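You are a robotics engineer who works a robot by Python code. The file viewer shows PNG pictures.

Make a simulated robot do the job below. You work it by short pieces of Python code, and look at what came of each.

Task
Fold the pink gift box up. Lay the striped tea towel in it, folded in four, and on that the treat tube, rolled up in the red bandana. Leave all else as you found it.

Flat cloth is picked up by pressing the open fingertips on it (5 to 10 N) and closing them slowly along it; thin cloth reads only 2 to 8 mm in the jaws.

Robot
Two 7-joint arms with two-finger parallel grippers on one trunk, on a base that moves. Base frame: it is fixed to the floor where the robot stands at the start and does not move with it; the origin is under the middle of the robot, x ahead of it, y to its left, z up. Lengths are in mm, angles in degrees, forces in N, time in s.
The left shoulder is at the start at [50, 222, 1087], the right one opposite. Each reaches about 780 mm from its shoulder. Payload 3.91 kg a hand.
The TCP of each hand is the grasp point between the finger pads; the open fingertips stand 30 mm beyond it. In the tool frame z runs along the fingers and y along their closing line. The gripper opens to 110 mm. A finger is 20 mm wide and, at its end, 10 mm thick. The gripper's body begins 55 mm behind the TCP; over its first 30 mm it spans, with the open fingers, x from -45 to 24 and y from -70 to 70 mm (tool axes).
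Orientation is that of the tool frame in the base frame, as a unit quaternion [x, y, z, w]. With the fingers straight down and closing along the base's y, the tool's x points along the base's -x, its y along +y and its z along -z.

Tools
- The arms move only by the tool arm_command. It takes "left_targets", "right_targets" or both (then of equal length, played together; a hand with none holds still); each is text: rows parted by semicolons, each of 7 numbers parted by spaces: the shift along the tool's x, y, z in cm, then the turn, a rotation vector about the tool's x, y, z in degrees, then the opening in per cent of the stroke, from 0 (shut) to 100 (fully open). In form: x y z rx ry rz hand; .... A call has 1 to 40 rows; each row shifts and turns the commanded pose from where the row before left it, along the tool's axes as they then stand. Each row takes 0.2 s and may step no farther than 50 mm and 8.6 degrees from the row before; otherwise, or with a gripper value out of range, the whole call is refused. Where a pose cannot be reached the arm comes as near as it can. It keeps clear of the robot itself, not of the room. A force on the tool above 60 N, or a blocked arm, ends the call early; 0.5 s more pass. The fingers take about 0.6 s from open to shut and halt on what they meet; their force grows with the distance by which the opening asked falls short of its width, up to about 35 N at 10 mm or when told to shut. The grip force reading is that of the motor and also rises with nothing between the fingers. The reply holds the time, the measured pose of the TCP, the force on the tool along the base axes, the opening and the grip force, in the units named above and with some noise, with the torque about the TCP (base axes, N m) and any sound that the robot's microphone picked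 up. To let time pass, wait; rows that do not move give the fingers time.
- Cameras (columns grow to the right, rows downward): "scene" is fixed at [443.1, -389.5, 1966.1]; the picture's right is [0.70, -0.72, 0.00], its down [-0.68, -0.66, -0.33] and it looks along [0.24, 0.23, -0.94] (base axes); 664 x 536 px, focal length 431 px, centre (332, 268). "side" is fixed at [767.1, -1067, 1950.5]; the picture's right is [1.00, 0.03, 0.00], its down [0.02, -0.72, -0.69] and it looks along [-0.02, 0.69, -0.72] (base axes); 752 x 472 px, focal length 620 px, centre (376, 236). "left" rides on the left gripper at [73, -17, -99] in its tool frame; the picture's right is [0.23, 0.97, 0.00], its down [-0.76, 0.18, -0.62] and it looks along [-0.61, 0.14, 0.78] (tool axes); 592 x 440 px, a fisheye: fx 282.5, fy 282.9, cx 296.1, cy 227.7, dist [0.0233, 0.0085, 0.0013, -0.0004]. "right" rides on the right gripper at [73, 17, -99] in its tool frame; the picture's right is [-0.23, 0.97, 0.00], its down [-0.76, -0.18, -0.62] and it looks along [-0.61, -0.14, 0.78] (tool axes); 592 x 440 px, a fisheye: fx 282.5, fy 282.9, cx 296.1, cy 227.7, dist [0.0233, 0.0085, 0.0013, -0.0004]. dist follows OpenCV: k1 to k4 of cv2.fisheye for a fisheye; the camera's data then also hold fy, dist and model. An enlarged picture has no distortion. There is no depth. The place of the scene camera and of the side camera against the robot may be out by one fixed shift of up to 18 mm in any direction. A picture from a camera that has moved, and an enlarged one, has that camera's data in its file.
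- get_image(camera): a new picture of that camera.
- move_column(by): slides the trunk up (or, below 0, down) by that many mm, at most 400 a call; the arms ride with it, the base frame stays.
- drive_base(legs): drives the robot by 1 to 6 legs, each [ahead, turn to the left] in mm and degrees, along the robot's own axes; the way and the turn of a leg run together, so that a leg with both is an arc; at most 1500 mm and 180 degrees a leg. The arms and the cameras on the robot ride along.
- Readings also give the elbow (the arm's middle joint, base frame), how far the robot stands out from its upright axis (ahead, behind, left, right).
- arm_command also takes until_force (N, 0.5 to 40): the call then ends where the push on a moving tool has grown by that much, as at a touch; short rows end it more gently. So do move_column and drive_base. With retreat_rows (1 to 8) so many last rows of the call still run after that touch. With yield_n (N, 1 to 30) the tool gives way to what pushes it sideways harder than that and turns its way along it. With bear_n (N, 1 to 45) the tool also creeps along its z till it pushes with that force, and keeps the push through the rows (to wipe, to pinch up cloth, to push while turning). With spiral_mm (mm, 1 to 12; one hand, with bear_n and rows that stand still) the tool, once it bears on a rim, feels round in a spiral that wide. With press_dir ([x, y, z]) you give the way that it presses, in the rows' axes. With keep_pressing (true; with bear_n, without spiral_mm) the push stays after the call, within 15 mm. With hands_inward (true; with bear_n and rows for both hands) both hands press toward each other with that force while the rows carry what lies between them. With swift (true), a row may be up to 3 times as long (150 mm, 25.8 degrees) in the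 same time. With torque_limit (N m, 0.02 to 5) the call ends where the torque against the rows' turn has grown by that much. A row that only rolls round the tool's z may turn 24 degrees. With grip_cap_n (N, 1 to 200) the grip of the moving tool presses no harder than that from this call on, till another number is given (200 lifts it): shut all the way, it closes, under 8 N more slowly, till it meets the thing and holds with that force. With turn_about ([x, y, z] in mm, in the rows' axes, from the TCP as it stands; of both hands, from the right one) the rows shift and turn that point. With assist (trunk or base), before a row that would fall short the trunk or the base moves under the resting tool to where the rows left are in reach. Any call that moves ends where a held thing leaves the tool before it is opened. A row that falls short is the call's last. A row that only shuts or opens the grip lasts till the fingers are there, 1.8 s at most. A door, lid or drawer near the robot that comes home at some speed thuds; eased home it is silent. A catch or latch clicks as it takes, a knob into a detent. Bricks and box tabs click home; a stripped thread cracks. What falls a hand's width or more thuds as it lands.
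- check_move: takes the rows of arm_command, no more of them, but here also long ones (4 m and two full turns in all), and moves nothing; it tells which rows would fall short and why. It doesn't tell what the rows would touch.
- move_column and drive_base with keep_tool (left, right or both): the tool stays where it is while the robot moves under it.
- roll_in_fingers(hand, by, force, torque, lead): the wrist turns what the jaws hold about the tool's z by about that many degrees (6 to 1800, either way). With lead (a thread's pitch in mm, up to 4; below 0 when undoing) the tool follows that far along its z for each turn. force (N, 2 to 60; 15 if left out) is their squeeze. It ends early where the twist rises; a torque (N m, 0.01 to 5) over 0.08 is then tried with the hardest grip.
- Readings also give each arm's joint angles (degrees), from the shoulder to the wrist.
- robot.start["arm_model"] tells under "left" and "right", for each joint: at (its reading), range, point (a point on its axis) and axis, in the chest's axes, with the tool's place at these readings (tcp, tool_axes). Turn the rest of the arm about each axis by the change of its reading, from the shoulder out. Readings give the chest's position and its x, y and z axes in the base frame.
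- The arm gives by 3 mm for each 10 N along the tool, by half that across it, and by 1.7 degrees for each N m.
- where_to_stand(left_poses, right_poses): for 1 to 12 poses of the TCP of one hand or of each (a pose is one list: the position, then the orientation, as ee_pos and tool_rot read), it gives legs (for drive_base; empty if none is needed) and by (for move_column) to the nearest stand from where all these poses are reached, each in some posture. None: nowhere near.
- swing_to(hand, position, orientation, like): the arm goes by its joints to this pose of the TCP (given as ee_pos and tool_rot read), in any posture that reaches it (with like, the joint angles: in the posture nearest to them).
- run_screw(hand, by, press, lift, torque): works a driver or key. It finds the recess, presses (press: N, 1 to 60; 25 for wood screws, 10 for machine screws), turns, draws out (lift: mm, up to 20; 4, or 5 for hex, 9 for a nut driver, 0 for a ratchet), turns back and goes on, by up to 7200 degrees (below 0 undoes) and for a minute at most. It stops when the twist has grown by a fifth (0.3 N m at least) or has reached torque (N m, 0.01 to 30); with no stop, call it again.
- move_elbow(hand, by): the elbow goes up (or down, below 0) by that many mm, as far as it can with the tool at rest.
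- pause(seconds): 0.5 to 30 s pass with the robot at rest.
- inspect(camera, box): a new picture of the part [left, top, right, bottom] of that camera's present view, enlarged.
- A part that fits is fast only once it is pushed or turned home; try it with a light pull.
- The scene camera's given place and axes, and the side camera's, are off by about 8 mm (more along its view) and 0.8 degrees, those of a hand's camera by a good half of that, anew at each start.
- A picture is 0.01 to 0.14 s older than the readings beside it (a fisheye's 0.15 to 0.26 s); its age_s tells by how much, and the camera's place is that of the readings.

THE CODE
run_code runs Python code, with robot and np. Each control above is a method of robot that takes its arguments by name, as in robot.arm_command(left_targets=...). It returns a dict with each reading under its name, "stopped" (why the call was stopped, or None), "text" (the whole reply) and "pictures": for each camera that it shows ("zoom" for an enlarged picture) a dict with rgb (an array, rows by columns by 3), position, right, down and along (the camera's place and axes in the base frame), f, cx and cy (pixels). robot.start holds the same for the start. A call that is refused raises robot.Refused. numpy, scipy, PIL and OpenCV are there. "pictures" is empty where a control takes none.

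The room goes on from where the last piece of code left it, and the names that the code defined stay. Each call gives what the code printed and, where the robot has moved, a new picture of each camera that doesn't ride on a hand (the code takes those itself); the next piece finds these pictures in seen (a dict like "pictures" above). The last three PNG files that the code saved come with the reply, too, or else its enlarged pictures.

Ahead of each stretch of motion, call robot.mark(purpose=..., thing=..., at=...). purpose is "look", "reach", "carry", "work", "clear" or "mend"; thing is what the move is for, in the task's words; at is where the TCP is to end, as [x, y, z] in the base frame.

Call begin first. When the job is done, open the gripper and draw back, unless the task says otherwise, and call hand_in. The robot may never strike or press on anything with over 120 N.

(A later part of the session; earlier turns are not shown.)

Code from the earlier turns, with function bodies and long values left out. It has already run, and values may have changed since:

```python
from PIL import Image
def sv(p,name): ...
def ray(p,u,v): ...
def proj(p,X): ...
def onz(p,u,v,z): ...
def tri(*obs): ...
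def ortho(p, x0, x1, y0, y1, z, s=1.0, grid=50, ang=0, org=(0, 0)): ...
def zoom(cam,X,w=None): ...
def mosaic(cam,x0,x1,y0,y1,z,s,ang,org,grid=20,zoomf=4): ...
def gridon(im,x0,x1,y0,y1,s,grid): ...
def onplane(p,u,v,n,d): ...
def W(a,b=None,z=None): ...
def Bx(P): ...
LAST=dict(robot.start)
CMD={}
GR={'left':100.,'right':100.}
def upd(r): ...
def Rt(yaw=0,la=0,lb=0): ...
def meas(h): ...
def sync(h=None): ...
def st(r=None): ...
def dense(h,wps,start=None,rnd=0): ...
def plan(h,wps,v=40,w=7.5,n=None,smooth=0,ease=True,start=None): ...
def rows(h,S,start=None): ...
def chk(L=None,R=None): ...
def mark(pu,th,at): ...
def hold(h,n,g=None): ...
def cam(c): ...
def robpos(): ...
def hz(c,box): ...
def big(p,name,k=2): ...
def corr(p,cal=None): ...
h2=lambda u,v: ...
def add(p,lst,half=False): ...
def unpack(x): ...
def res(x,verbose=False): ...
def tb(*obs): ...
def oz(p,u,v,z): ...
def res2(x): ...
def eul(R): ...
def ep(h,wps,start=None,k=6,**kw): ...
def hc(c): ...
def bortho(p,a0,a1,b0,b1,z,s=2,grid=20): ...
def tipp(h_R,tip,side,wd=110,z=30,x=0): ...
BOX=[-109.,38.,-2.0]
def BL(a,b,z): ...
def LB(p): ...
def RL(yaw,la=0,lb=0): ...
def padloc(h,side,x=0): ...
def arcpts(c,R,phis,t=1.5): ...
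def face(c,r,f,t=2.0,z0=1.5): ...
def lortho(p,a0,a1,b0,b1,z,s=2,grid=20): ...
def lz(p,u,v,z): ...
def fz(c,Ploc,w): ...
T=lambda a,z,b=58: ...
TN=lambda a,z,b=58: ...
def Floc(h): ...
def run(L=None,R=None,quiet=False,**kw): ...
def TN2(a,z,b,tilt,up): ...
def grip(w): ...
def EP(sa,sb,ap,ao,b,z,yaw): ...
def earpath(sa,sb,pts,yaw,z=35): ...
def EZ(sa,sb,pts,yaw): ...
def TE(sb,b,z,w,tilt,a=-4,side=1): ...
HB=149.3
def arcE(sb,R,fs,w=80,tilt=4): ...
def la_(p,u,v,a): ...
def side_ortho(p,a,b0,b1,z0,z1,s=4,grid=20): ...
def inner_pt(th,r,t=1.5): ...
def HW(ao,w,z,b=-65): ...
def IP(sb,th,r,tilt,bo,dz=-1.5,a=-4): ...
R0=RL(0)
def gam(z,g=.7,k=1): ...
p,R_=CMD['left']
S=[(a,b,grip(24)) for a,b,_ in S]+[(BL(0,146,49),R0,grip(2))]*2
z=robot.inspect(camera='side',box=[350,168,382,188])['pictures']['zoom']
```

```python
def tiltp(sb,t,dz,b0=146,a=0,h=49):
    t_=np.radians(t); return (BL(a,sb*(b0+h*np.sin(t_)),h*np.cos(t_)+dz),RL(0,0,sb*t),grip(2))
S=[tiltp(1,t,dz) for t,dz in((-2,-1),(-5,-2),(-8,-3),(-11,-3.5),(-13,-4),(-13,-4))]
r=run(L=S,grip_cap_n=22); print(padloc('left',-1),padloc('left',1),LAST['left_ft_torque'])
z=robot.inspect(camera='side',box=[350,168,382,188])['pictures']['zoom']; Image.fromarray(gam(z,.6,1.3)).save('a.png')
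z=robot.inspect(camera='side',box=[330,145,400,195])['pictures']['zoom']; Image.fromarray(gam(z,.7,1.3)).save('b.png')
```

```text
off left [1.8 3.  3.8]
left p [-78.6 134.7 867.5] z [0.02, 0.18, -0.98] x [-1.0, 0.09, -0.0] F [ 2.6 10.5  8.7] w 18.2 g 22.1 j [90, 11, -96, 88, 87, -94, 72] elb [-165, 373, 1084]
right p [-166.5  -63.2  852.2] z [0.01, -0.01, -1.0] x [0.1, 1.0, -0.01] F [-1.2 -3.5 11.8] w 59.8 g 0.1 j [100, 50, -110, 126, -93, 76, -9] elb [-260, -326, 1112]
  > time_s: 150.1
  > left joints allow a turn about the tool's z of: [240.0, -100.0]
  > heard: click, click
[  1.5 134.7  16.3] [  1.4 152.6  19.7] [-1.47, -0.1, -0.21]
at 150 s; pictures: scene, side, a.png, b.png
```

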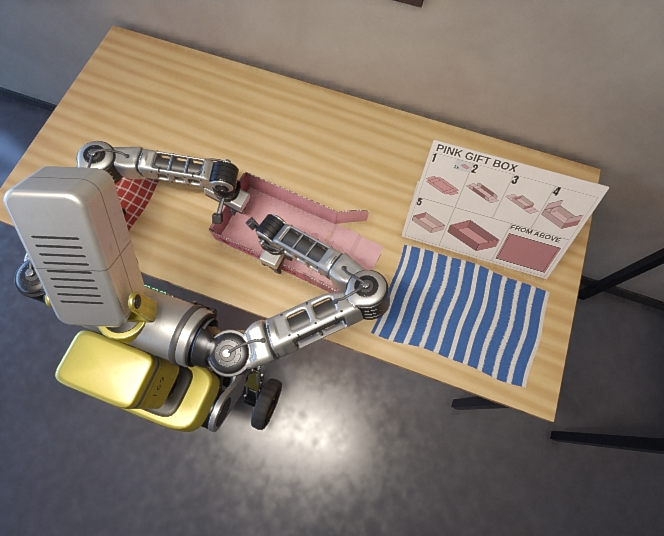

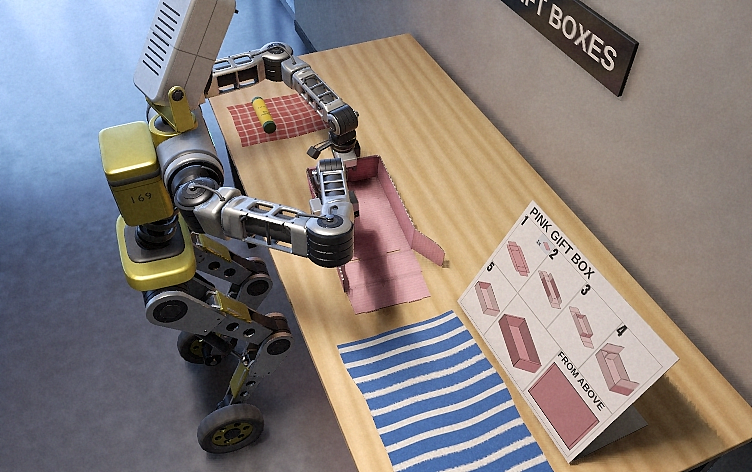

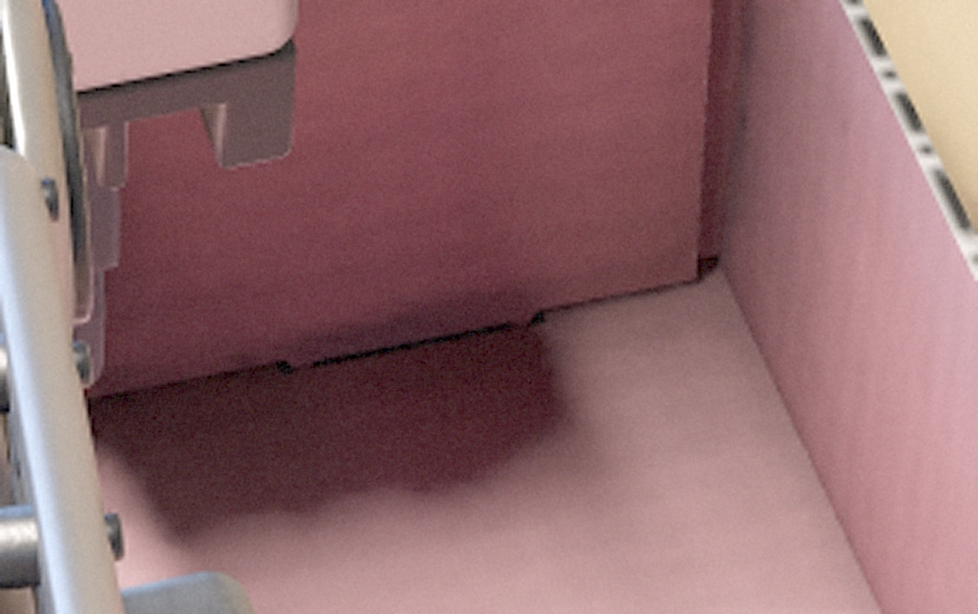

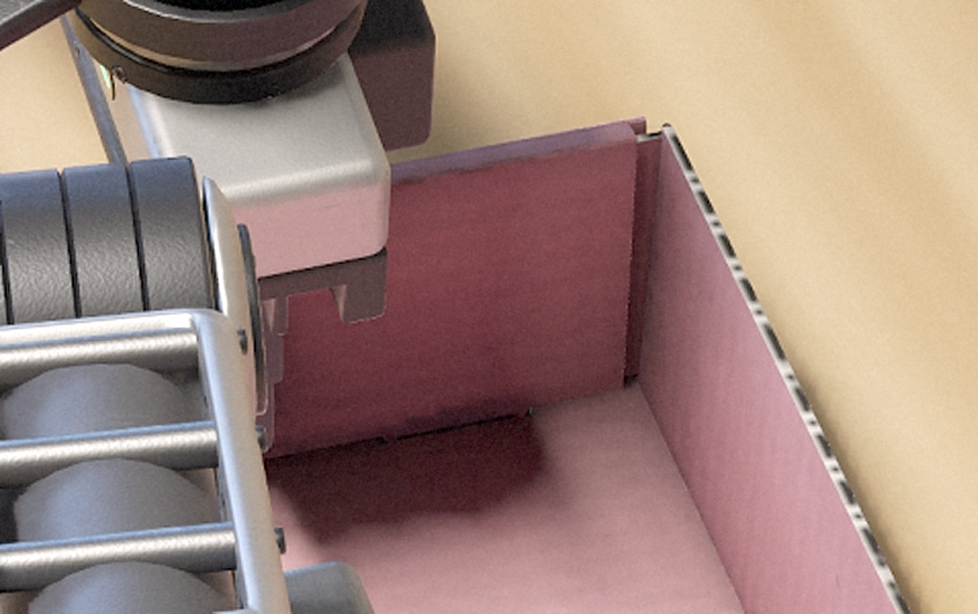

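```python
c=BL(0,-5,0); BOX[:]=[c[0],c[1],BOX[2]]
sync('right'); p,R_=CMD['right']; CMD['right']=(p+[0,0,-6],R_)
pl_,Rl=CMD['left']; R0=RL(0); Rv=RL(-90)
SL=[(BL(0,142,46),RL(0,0,-11),grip(36)),(BL(0,143,52),RL(0,0,-7),grip(36))]
GRl=GR['left']; GR['left']=grip(36)
SL+=ep('left',[(BL(0,145,120),(BOX[2],0,0),grip(36)),(BL(0,95,122),None,grip(60)),(BL(0,68,95),None,grip(88)),(BL(0,66,39),None,grip(88))],start=SL[-1][:2],v=28,smooth=.3)
e0=EP(-1,-1,124,126,218,48,-90)
SR=plan('right',[(BL(-74,-62,50),Rv,55),(BL(-76,-75,122),Rv,55),(BL(-122,-210,122),Rv,3),(e0[0],Rv,2)],v=36,smooth=.3)
chk(L=SL,R=SR); print(len(SL),len(SR))
mark('reach','pink gift box',e0[0])
r=run(L=SL,R=SR,grip_cap_n=200); sync('right'); sync('left')
Image.fromarray(lortho(fz('scene',(0,0,0),250),-190,250,-320,320,3,2)).save('a.png')
z=robot.inspect(camera='side',box=[330,145,400,195])['pictures']['zoom']; Image.fromarray(gam(z,.7,1.3)).save('b.png')
sv(cam('left'),'c.png')
```

```text
every row is in reach
11 9
off left [ 0.4 -0.2 -0.9]
off right [ 0.8 -0.7  0.9]
left p [-86.8  57.9 858.1] z [-0.0, -0.0, -1.0] x [-1.0, 0.09, 0.0] F [-0.6  0.5  0.2] w 88.3 g 0.0 j [87, 4, -93, 82, 88, -86, 73] elb [-163, 336, 1067]
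right p [-237.4 -213.7  898.9] z [-0.02, 0.01, -1.0] x [0.09, 1.0, 0.01] F [-0.8  1.1  0.7] w 3.6 g 0.1 j [107, 92, -106, 137, -88, 92, -39] elb [-450, -407, 1082]
  > time_s: 152.9
  > left joints allow a turn about the tool's z of: [240.0, -100.0]
  > right joints allow a turn about the tool's z of: [210.0, -130.0]
at 153 s; pictures: scene, side, a.png, b.png, c.png
```

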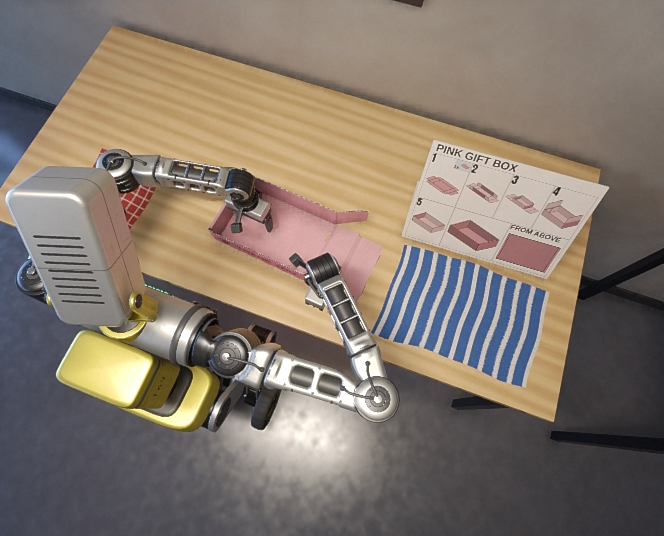

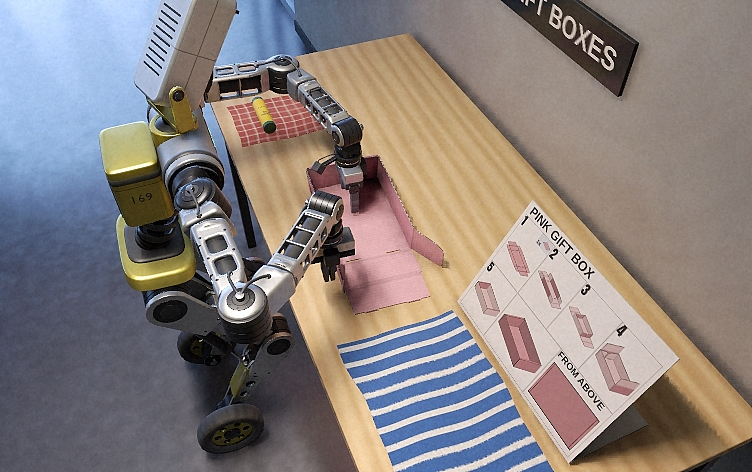

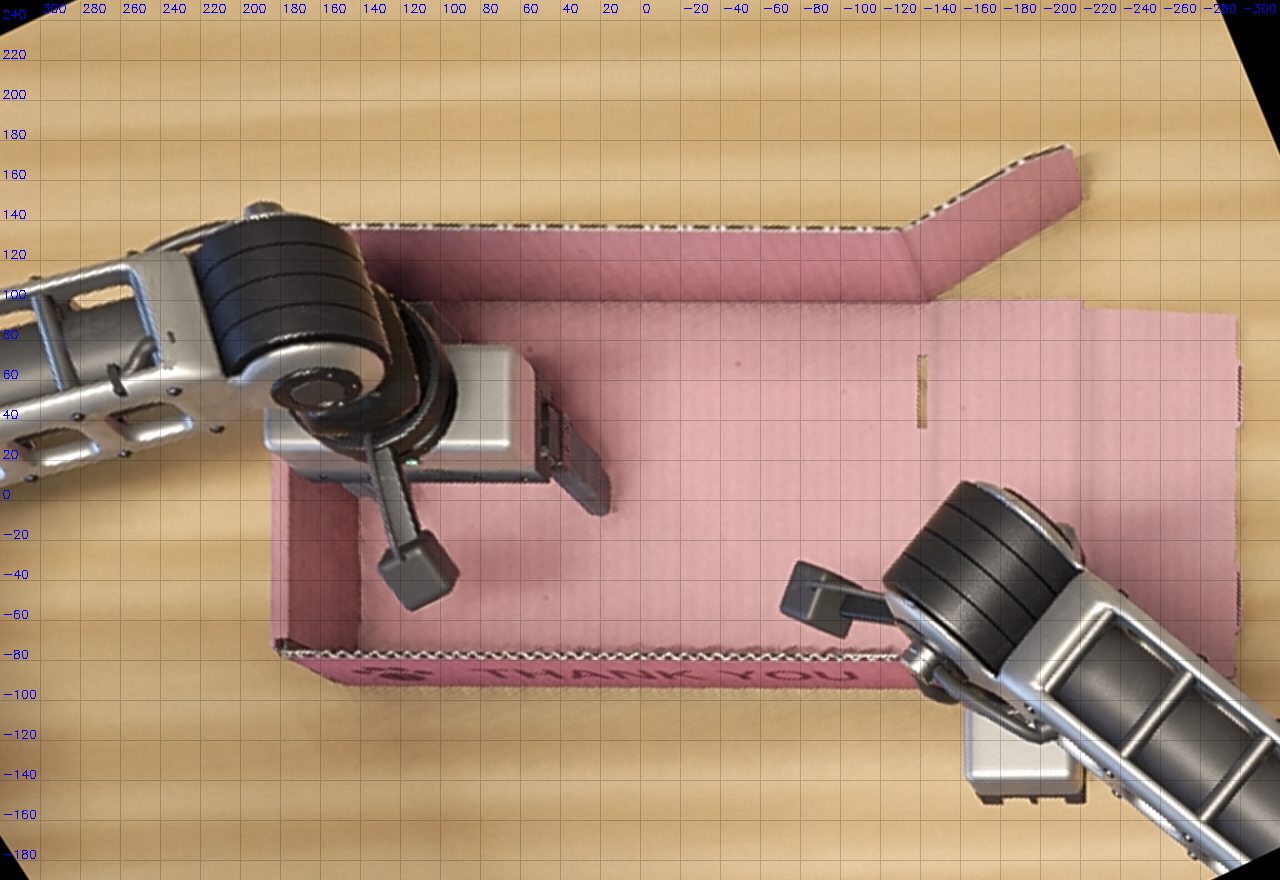

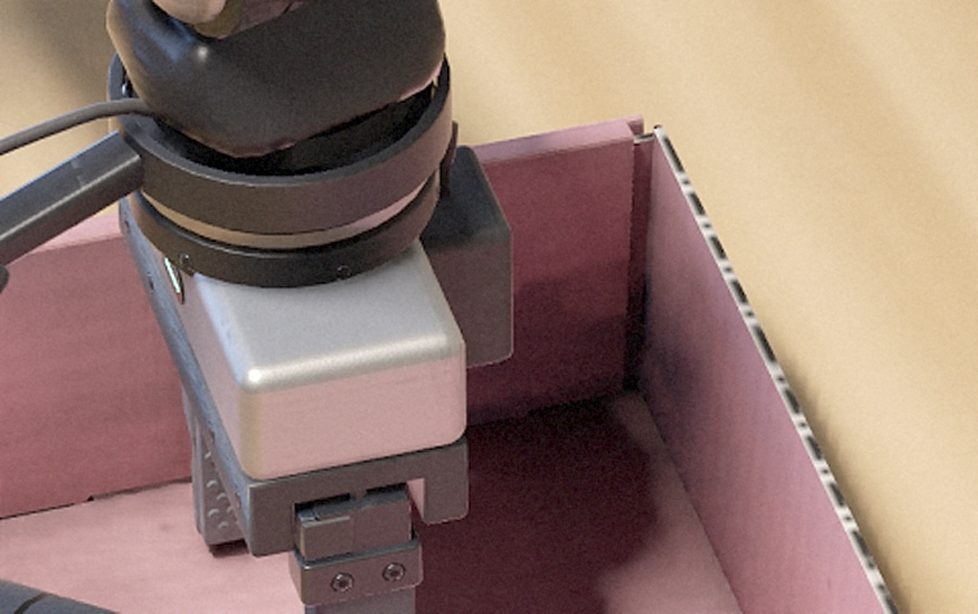

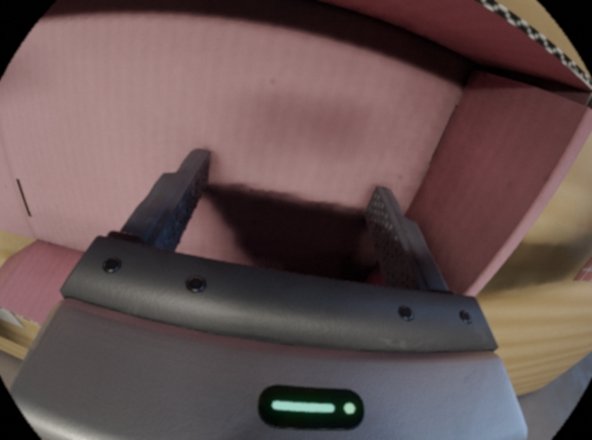

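```python
c=BL(2.8,.3,0); BOX[:]=[c[0],c[1],BOX[2]-.3]
p,R_=CMD['left']
mark('work','pink gift box',BL(-92,-109,78))
r=run(L=[(p+[0,0,-4],R_,GR['left'])]*5,bear_n=25,keep_pressing=True,quiet=True); print(Floc('left'))
N1=EZ(-1,-1,[(112,116,217,48),(97,120,215,48),(82,120,210,49)],-90)
N2=EZ(-1,-1,[(70,120,200,50),(61,120,187.5,51),(55.5,120,173,52),(53.5,120,157.5,53),(55,119,143,53)],-90)
N3=EZ(-1,-1,[(59,117,131,52),(69,110,116,50),(81,103,109,48),(81,103,109,48)],-90)
r=run(R=N1,quiet=True); print(Floc('right'))
r=run(R=N2,until_force=10,quiet=True); print(Floc('right'))
if not r['stopped']: r=run(R=N3)
Image.fromarray(lortho(fz('scene',(0,0,0),250),-190,250,-320,320,3,2)).save('a.png'); sv(cam('right'),'b.png')
```

```text
[-4.3  3.9 24.4]
[-0.9 -1.4  0.8]
[ 0.6 -3.6 -0.2]
off right [0.1 0.9 0. ]
left p [-87.   57.8 852.6] z [0.0, -0.0, -1.0] x [-1.0, 0.09, -0.0] F [-3.6  4.1 23.6] w 88.6 g 0.0 j [86, 4, -93, 82, 87, -86, 73] elb [-163, 335, 1063]
right p [-192.8 -106.1  898. ] z [0.0, -0.01, -1.0] x [0.1, 0.99, -0.0] F [ 1.  -2.3  0.3] w 21.8 g 0.1 j [106, 63, -107, 133, -86, 84, -15] elb [-314, -365, 1120]
  > time_s: 159.9
  > right joints allow a turn about the tool's z of: [180.0, -150.0]
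at 160 s; pictures: scene, side, a.png, b.png
```

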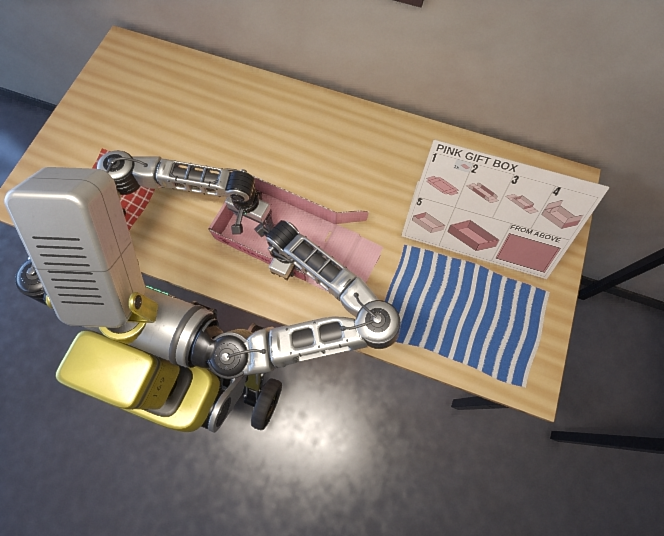

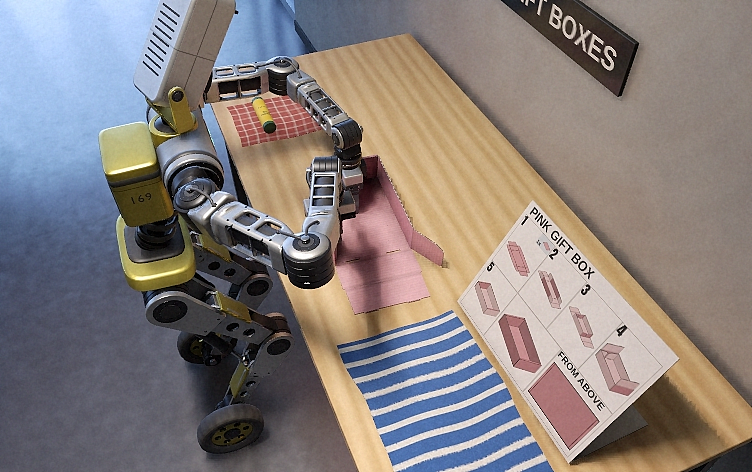

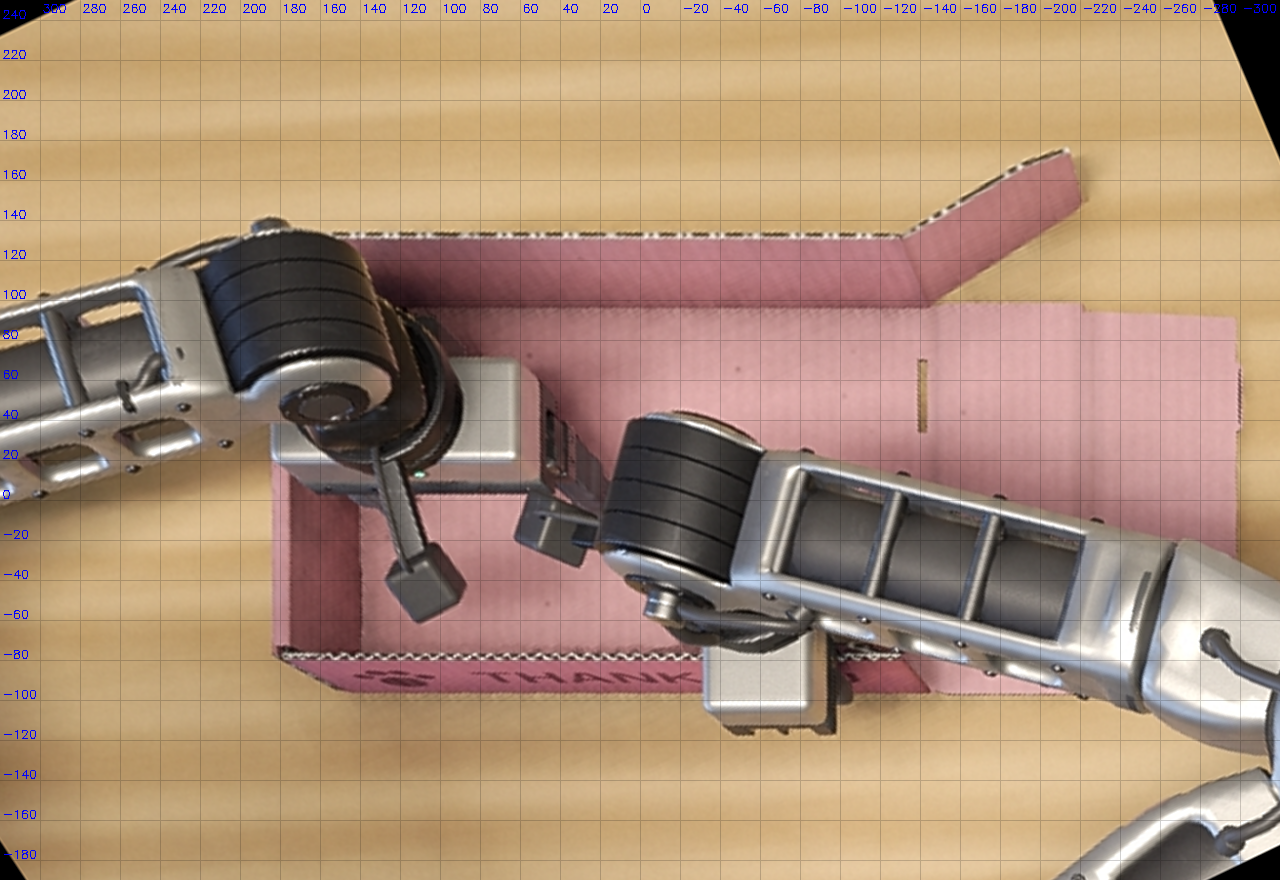

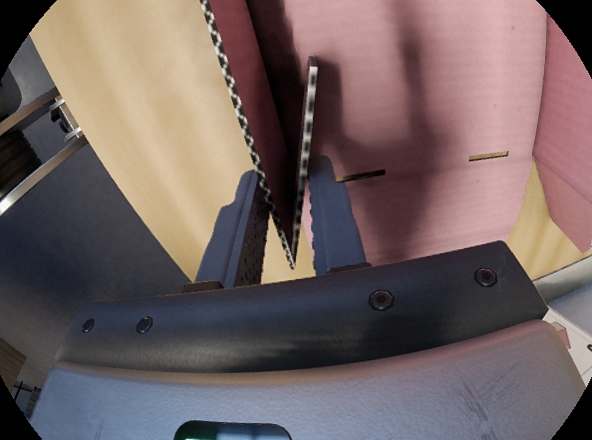

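```python
Rv=RL(-90)
e0=EP(1,-1,166,168,190,48,-90)
S=EZ(-1,-1,[(70,114,114,53),(60,116,126,68)],-90)
GR['right']=S[-1][2]
S+=plan('right',[(BL(-80,-140,122),Rv,45),(BL(130,-184,124),Rv,3),(BL(167,-190,104),Rv,2),(e0[0],Rv,2)],start=S[-1][:2],v=38,smooth=.4)
F1=EZ(1,-1,[(148,150,201,48),(130,134,211,48),(114,124,217,48),(99,122,215,48),(84,122,210,49)],-90)
F2=EZ(1,-1,[(72,122,200,50),(63,122,187.5,51),(57.5,122,173,52),(55.5,122,157.5,53),(57,121,143,53)],-90)
F3=EZ(1,-1,[(61,119,131,52),(71,112,116,50),(83,104.5,109,48),(83,104.5,109,48)],-90)
chk(R=S+F1+F2+F3)
mark('reach','pink gift box',e0[0])
r=run(R=S,quiet=True)
sv(cam('right'),'c.png')
mark('work','pink gift box',F3[-1][0])
r=run(R=F1,quiet=True); print(Floc('right'))
r=run(R=F2,until_force=10,quiet=True); print(Floc('right'))
if not r['stopped']: r=run(R=F3)
Image.fromarray(lortho(fz('scene',(0,0,0),250),-190,250,-320,320,3,2)).save('a.png'); sv(cam('right'),'b.png')
```

```text
every row is in reach
[ 2.1 -0.9  0.2]
[ 1.1 -2.6  0.1]
off right [0.4 1.5 0.5]
left p [-86.9  57.7 852.6] z [0.0, -0.0, -1.0] x [-1.0, 0.09, -0.0] F [-3.6  4.1 24.9] w 88.6 g 0.0 j [86, 4, -93, 82, 87, -86, 73] elb [-163, 335, 1063]
right p [  -7.6 -123.8  898.5] z [0.0, 0.0, -1.0] x [0.09, 1.0, 0.0] F [-0.3 -1.9  0.3] w 22.1 g 0.2 j [101, 43, -106, 86, -82, 82, -44] elb [-235, -298, 1122]
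  > time_s: 169.1
  > right joints allow a turn about the tool's z of: [220.0, -130.0]
at 169 s; pictures: scene, side, c.png, a.png, b.png
```

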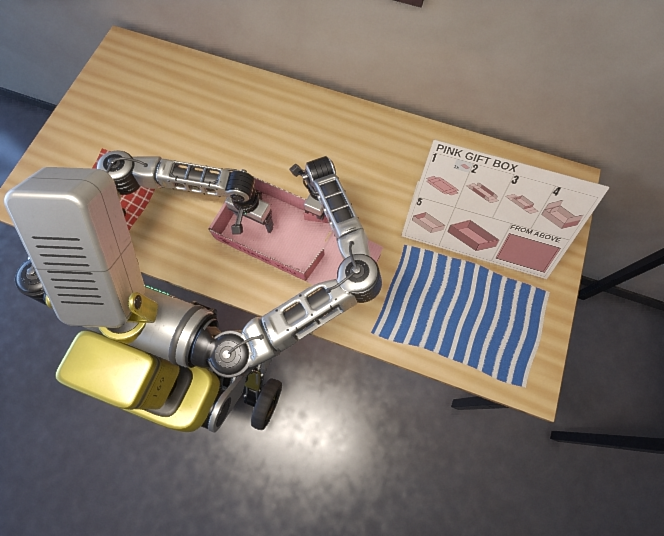

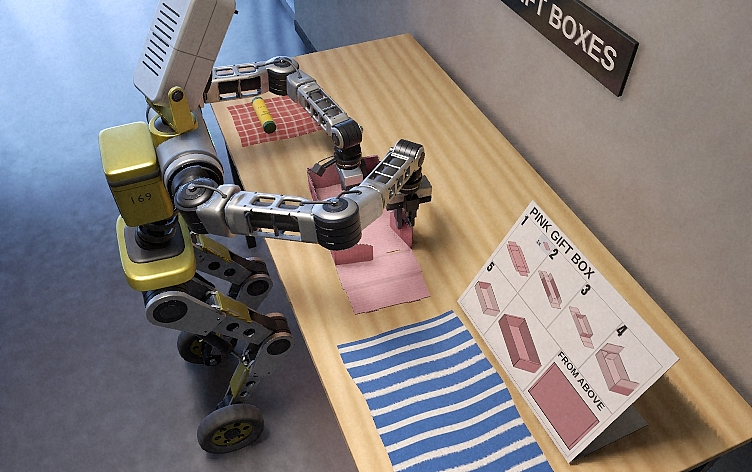

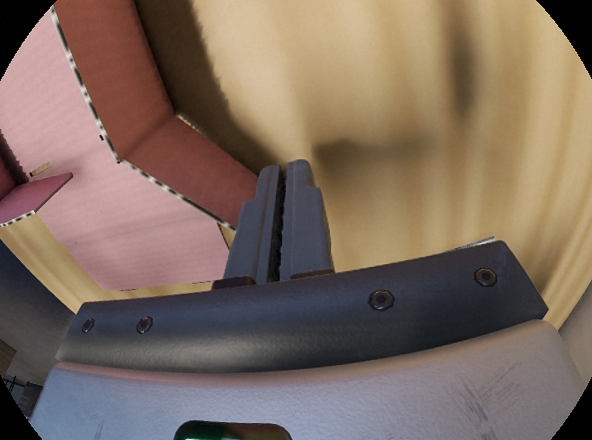

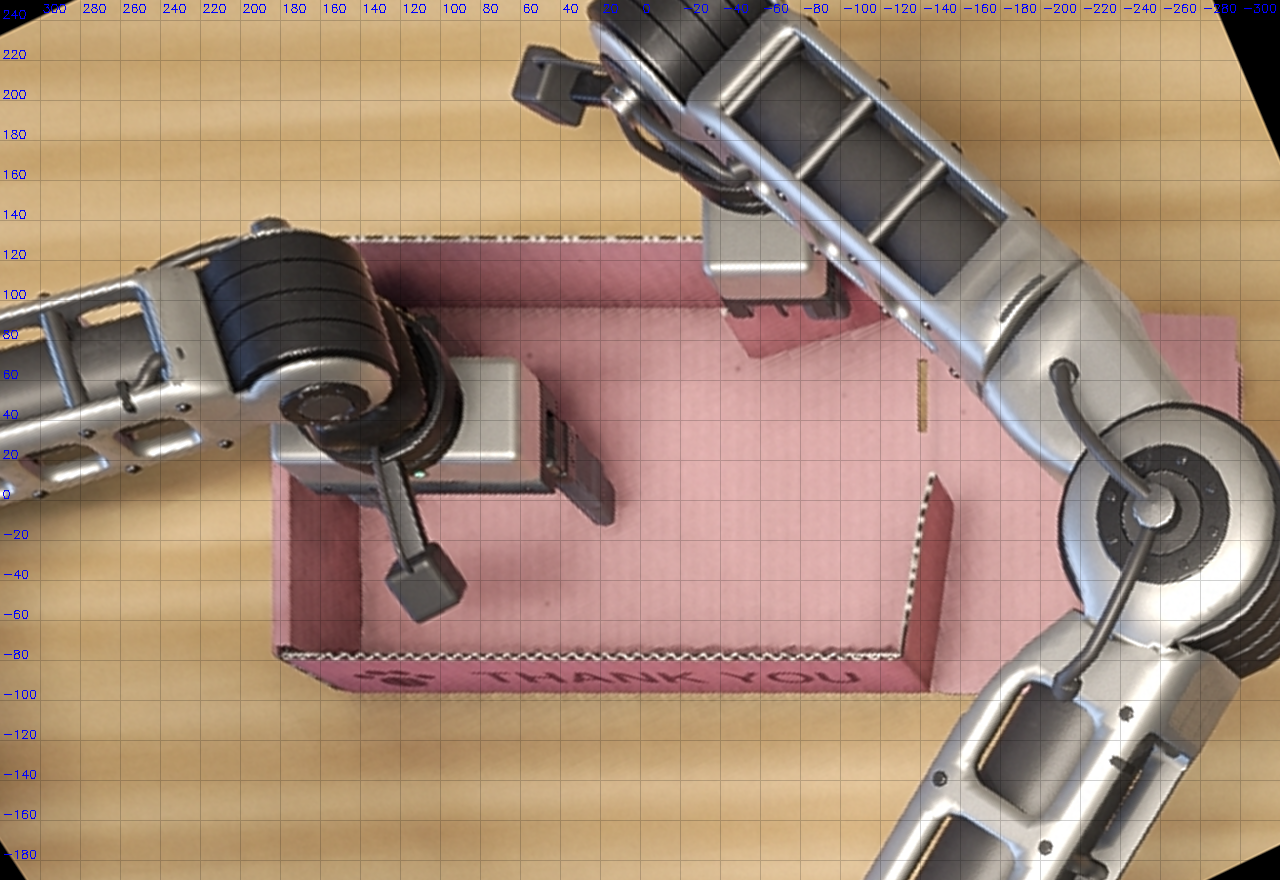

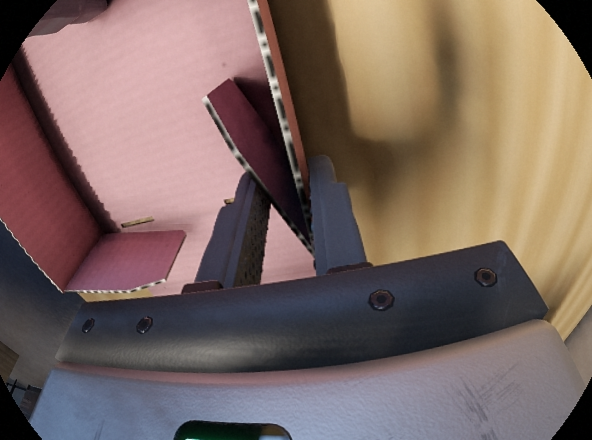

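```python
S=EZ(1,-1,[(72,116,114,53),(62,118,126,68)],-90)
GR['right']=S[-1][2]
S+=ep('right',[(BL(84,-148,124),(-82+BOX[2],0,0),60),(BL(30,-240,108),(-25+BOX[2],0,-3),73),(TE(-1,305,30,80,4,a=0)[0],(BOX[2],0,-4),73)],start=S[-1][:2],smooth=.6)+[TE(-1,305,14,80,4,a=0)]
chk(R=S)
mark('reach','pink gift box',S[-1][0])
r=run(R=S); sync('right'); print(padloc('right',-1))
Image.fromarray(lortho(fz('scene',(0,0,0),250),-190,250,-320,320,3,2)).save('a.png')
pr=hc('right'); Image.fromarray(lortho(pr,-130,60,-340,-100,3,4)).save('b.png')
```

```text
every row is in reach
off right [0.7 0.6 0.3]
left p [-86.9  57.7 852.6] z [0.0, -0.0, -1.0] x [-1.0, 0.09, -0.0] F [-3.7  3.6 24.9] w 88.6 g 0.3 j [86, 4, -93, 82, 87, -86, 73] elb [-163, 335, 1063]
right p [-116.3 -272.9  867. ] z [0.01, 0.07, -1.0] x [-1.0, 0.09, -0.0] F [ 0.3 -0.5  0.3] w 80.4 g 0.0 j [98, 78, -104, 105, -87, 81, -149] elb [-382, -396, 1090]
  > time_s: 173.0
  > right joints allow a turn about the tool's z of: [320.0, -20.0]
[   0.9 -304.6   14.3]
at 173 s; pictures: scene, side, a.png, b.png
```

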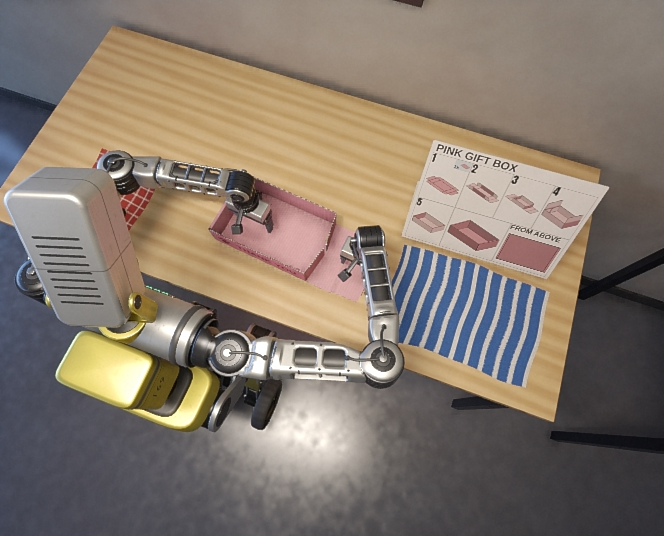

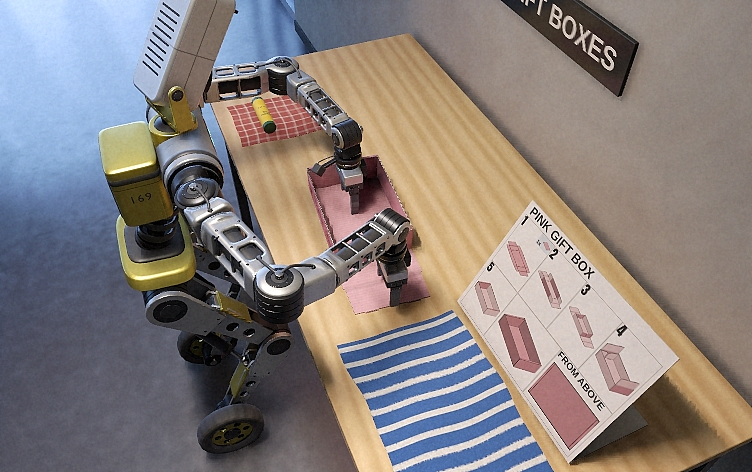

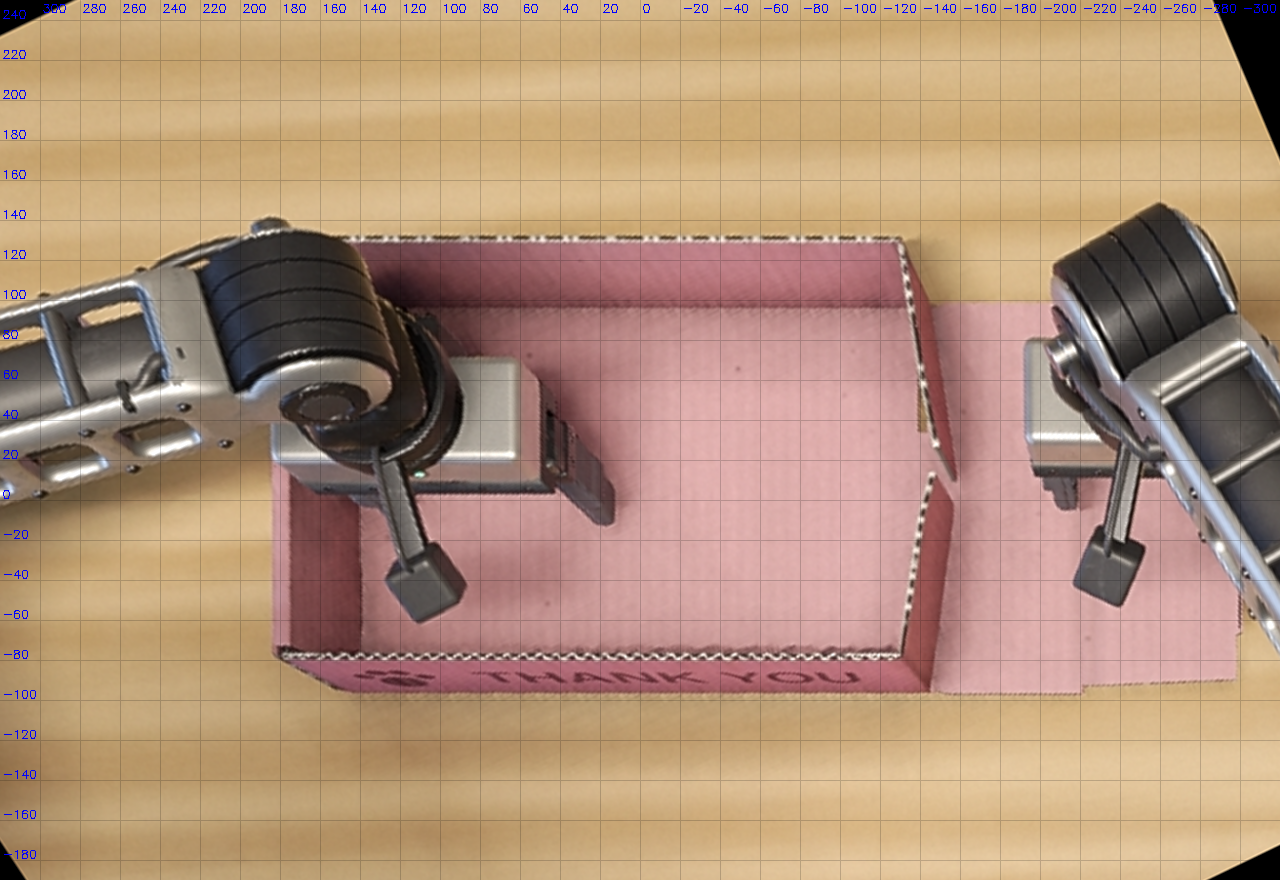

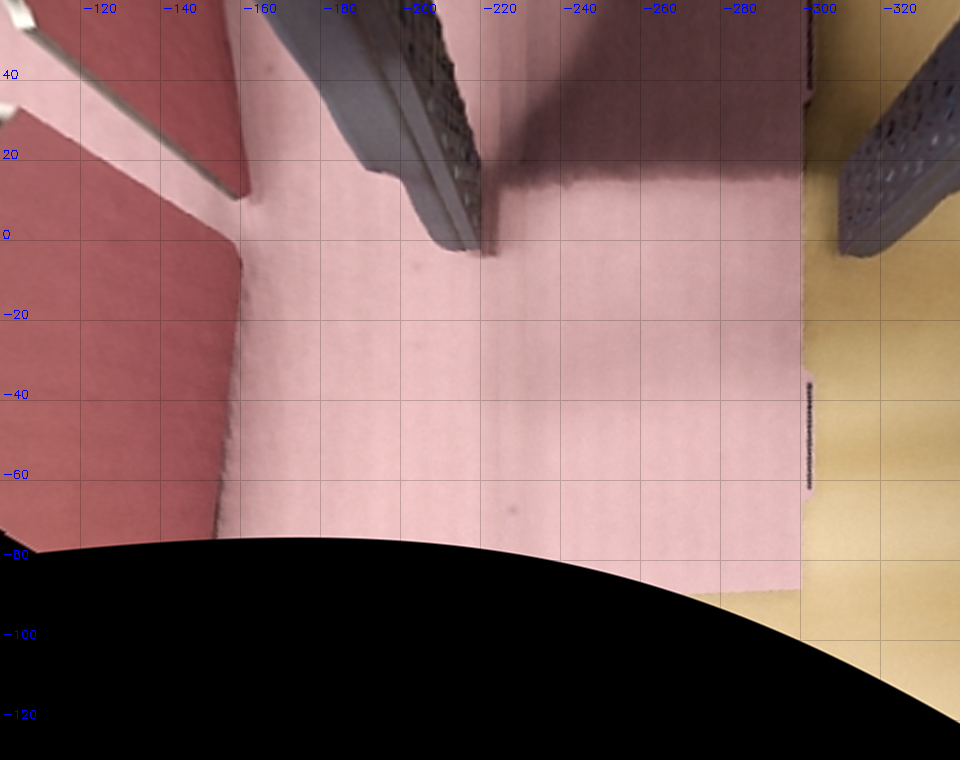

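```python
mark('work','pink gift box',TE(-1,232,118,80,4,a=0)[0])
S=[TE(-1,b,z,80,4,a=0) for b,z in((305.5,7),(305,1.5),(303.5,-.6),(300.5,-.6),(297.5,-.6),(295.2,-.6),(294.7,-.6))]
r=run(R=S,quiet=True); q=padloc('right',-1); print(q,padloc('right',1),Floc('right'))
if -Floc('right')[1]>6:
    off=-q[1]-297.3; print(off); c=BL(0,-off,0); BOX[:2]=c[:2]
    S=[TE(-1,HB+143.5*np.cos(np.radians(f)),143.5*np.sin(np.radians(f)),80,4,a=0) for f in(.5,1.3,2.5,4.5,7,10,13)]
    r=run(R=S,quiet=True); print(padloc('right',-1),Floc('right'))
    if -Floc('right')[1]>3.5:
        S=[TE(-1,HB+143.5*np.cos(np.radians(f)),143.5*np.sin(np.radians(f)),80,4,a=0) for f in(17,22,27,32,38,44,50,55)]
        r=run(R=S); print(padloc('right',-1),Floc('right'))
sv(cam('right'),'a.png')
```

```text
[   0.5 -301.1    0.2] [   0.5 -219.1    4.1] [  2.7 -13.7   0.4]
3.792443986383489
[   0.5 -292.8   32.1] [ 1.4 -7.7 -0.8]
off right [-0.4  0.6  0.2]
left p [-86.9  57.7 852.6] z [0.0, -0.0, -1.0] x [-1.0, 0.09, -0.0] F [-3.7  4.3 25.2] w 88.3 g 0.3 j [86, 4, -93, 82, 87, -86, 73] elb [-163, 334, 1064]
right p [-110.5 -203.6  970.5] z [0.01, 0.07, -1.0] x [-0.99, 0.1, -0.0] F [ 0.8 -1.1 -0.1] w 80.4 g 0.0 j [108, 70, -98, 108, -78, 94, -135] elb [-346, -380, 1121]
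  > time_s: 178.4
  > right joints allow a turn about the tool's z of: [310.0, -30.0]
[  -0.5 -231.3  117.8] [ 0.9 -1.  -0.1]
at 178 s; pictures: scene, side, a.png
```

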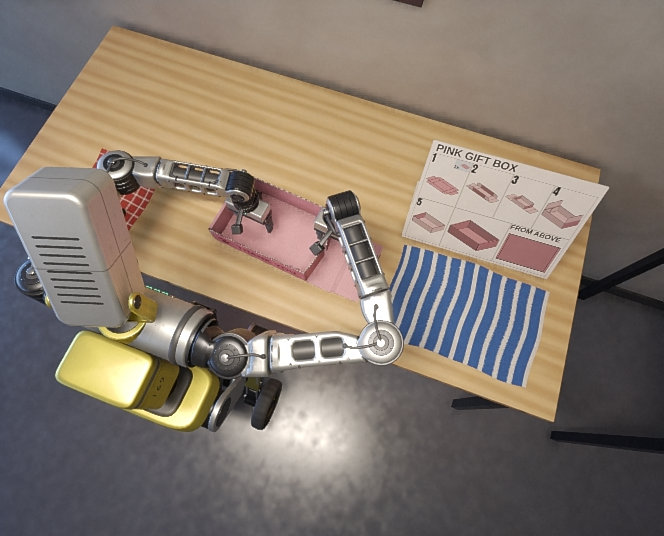

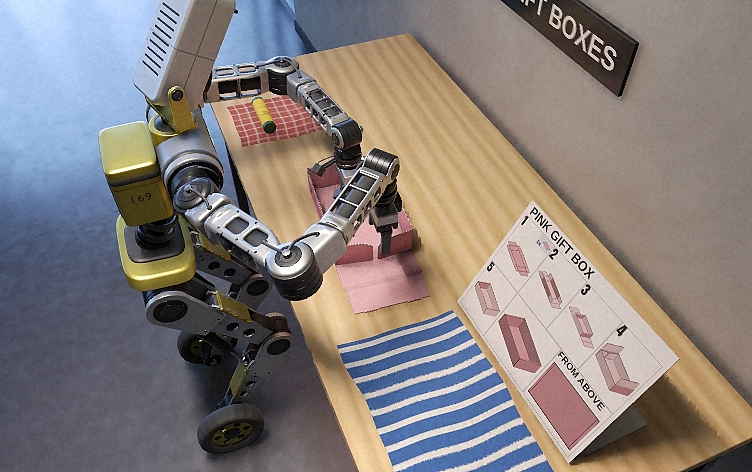

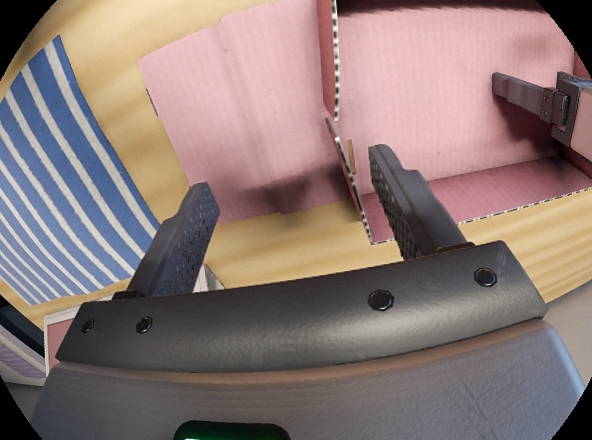

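```python
z=fz('side',(0,-200,20),110); Image.fromarray(gam(z,.9,1.4)).save('a.png')
z=hz('right',[120,0,400,260]); big(z,'b.png',1.6)
Image.fromarray(lortho(fz('scene',(0,-150,0),160),-130,150,-320,-80,3,4)).save('c.png')
```

```text
at 178 s; pictures: a.png, b.png, c.png
```

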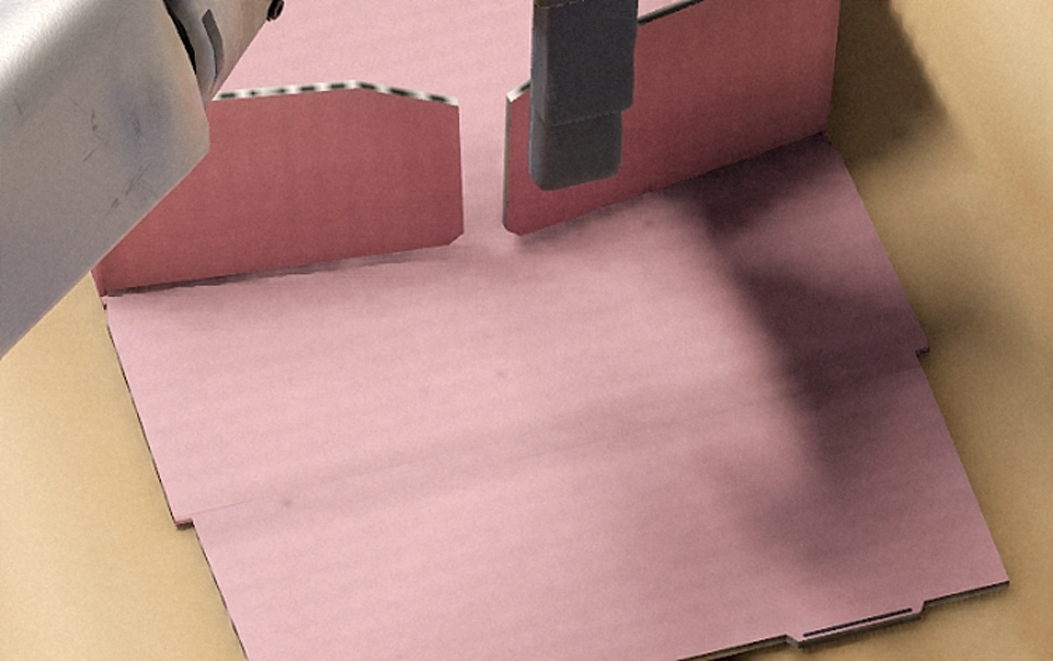

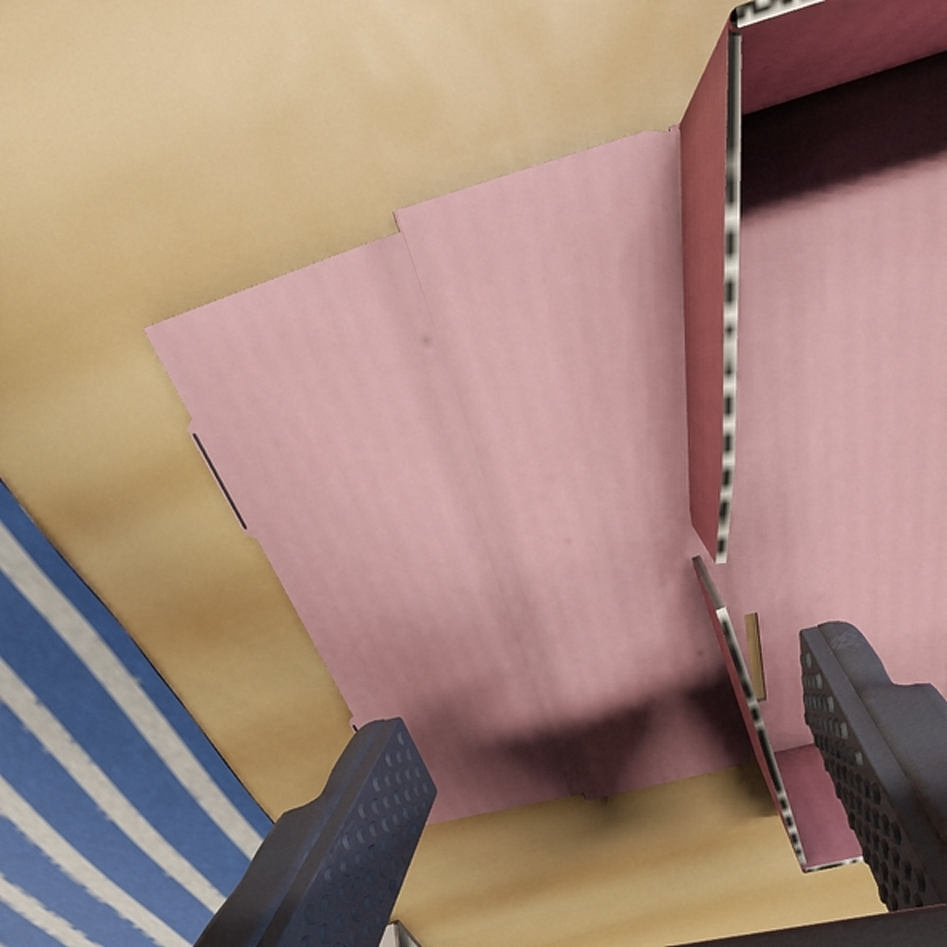

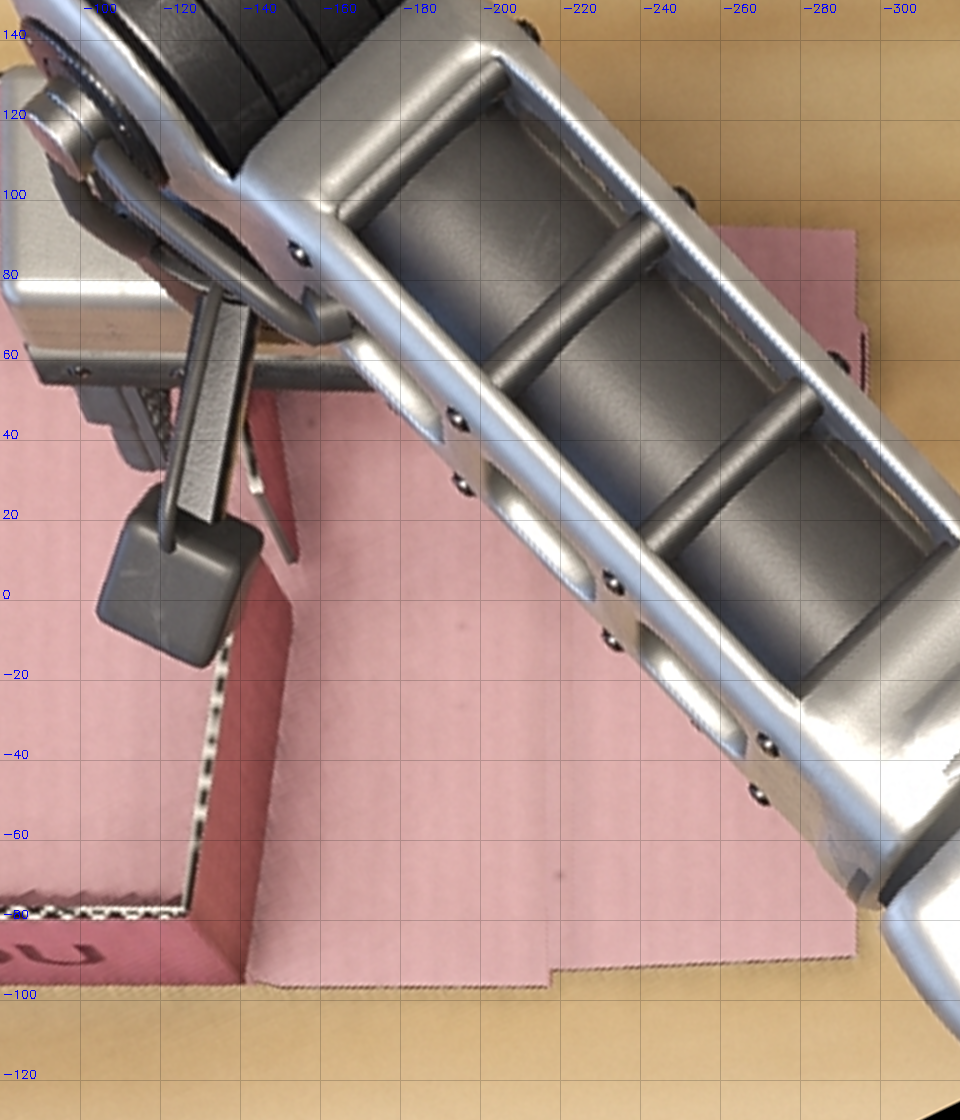

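```python
mark('mend','pink gift box',TE(-1,232,118,80,5,a=0)[0])
S=plan('right',[TE(-1,290,70,80,5,a=0)[:2],TE(-1,303,30,80,5,a=0)[:2],TE(-1,302.5,4,80,5,a=0)[:2]],v=34,smooth=.4)
S+=[TE(-1,b,z,80,5,a=0) for b,z in((302,-.5),(300.5,-2.2),(297,-2.2),(294,-2.2),(292.5,-2.2),(292.5,-2.2))]
r=run(R=S,quiet=True); q=padloc('right',-1); print(q,padloc('right',1),Floc('right'))
z0=hz('right',[150,130,290,250])
Image.fromarray(gam(z0,.7,1.3)).save('a.png')
z=fz('side',(0,-298,2),48); Image.fromarray(gam(z,.9,1.3)).save('b.png')
```

```text
[   0.5 -297.3    0.2] [   1.  -216.1    5.3] [ 0.5 -9.4  6.9]
at 181 s; pictures: scene, side, a.png, b.png
```

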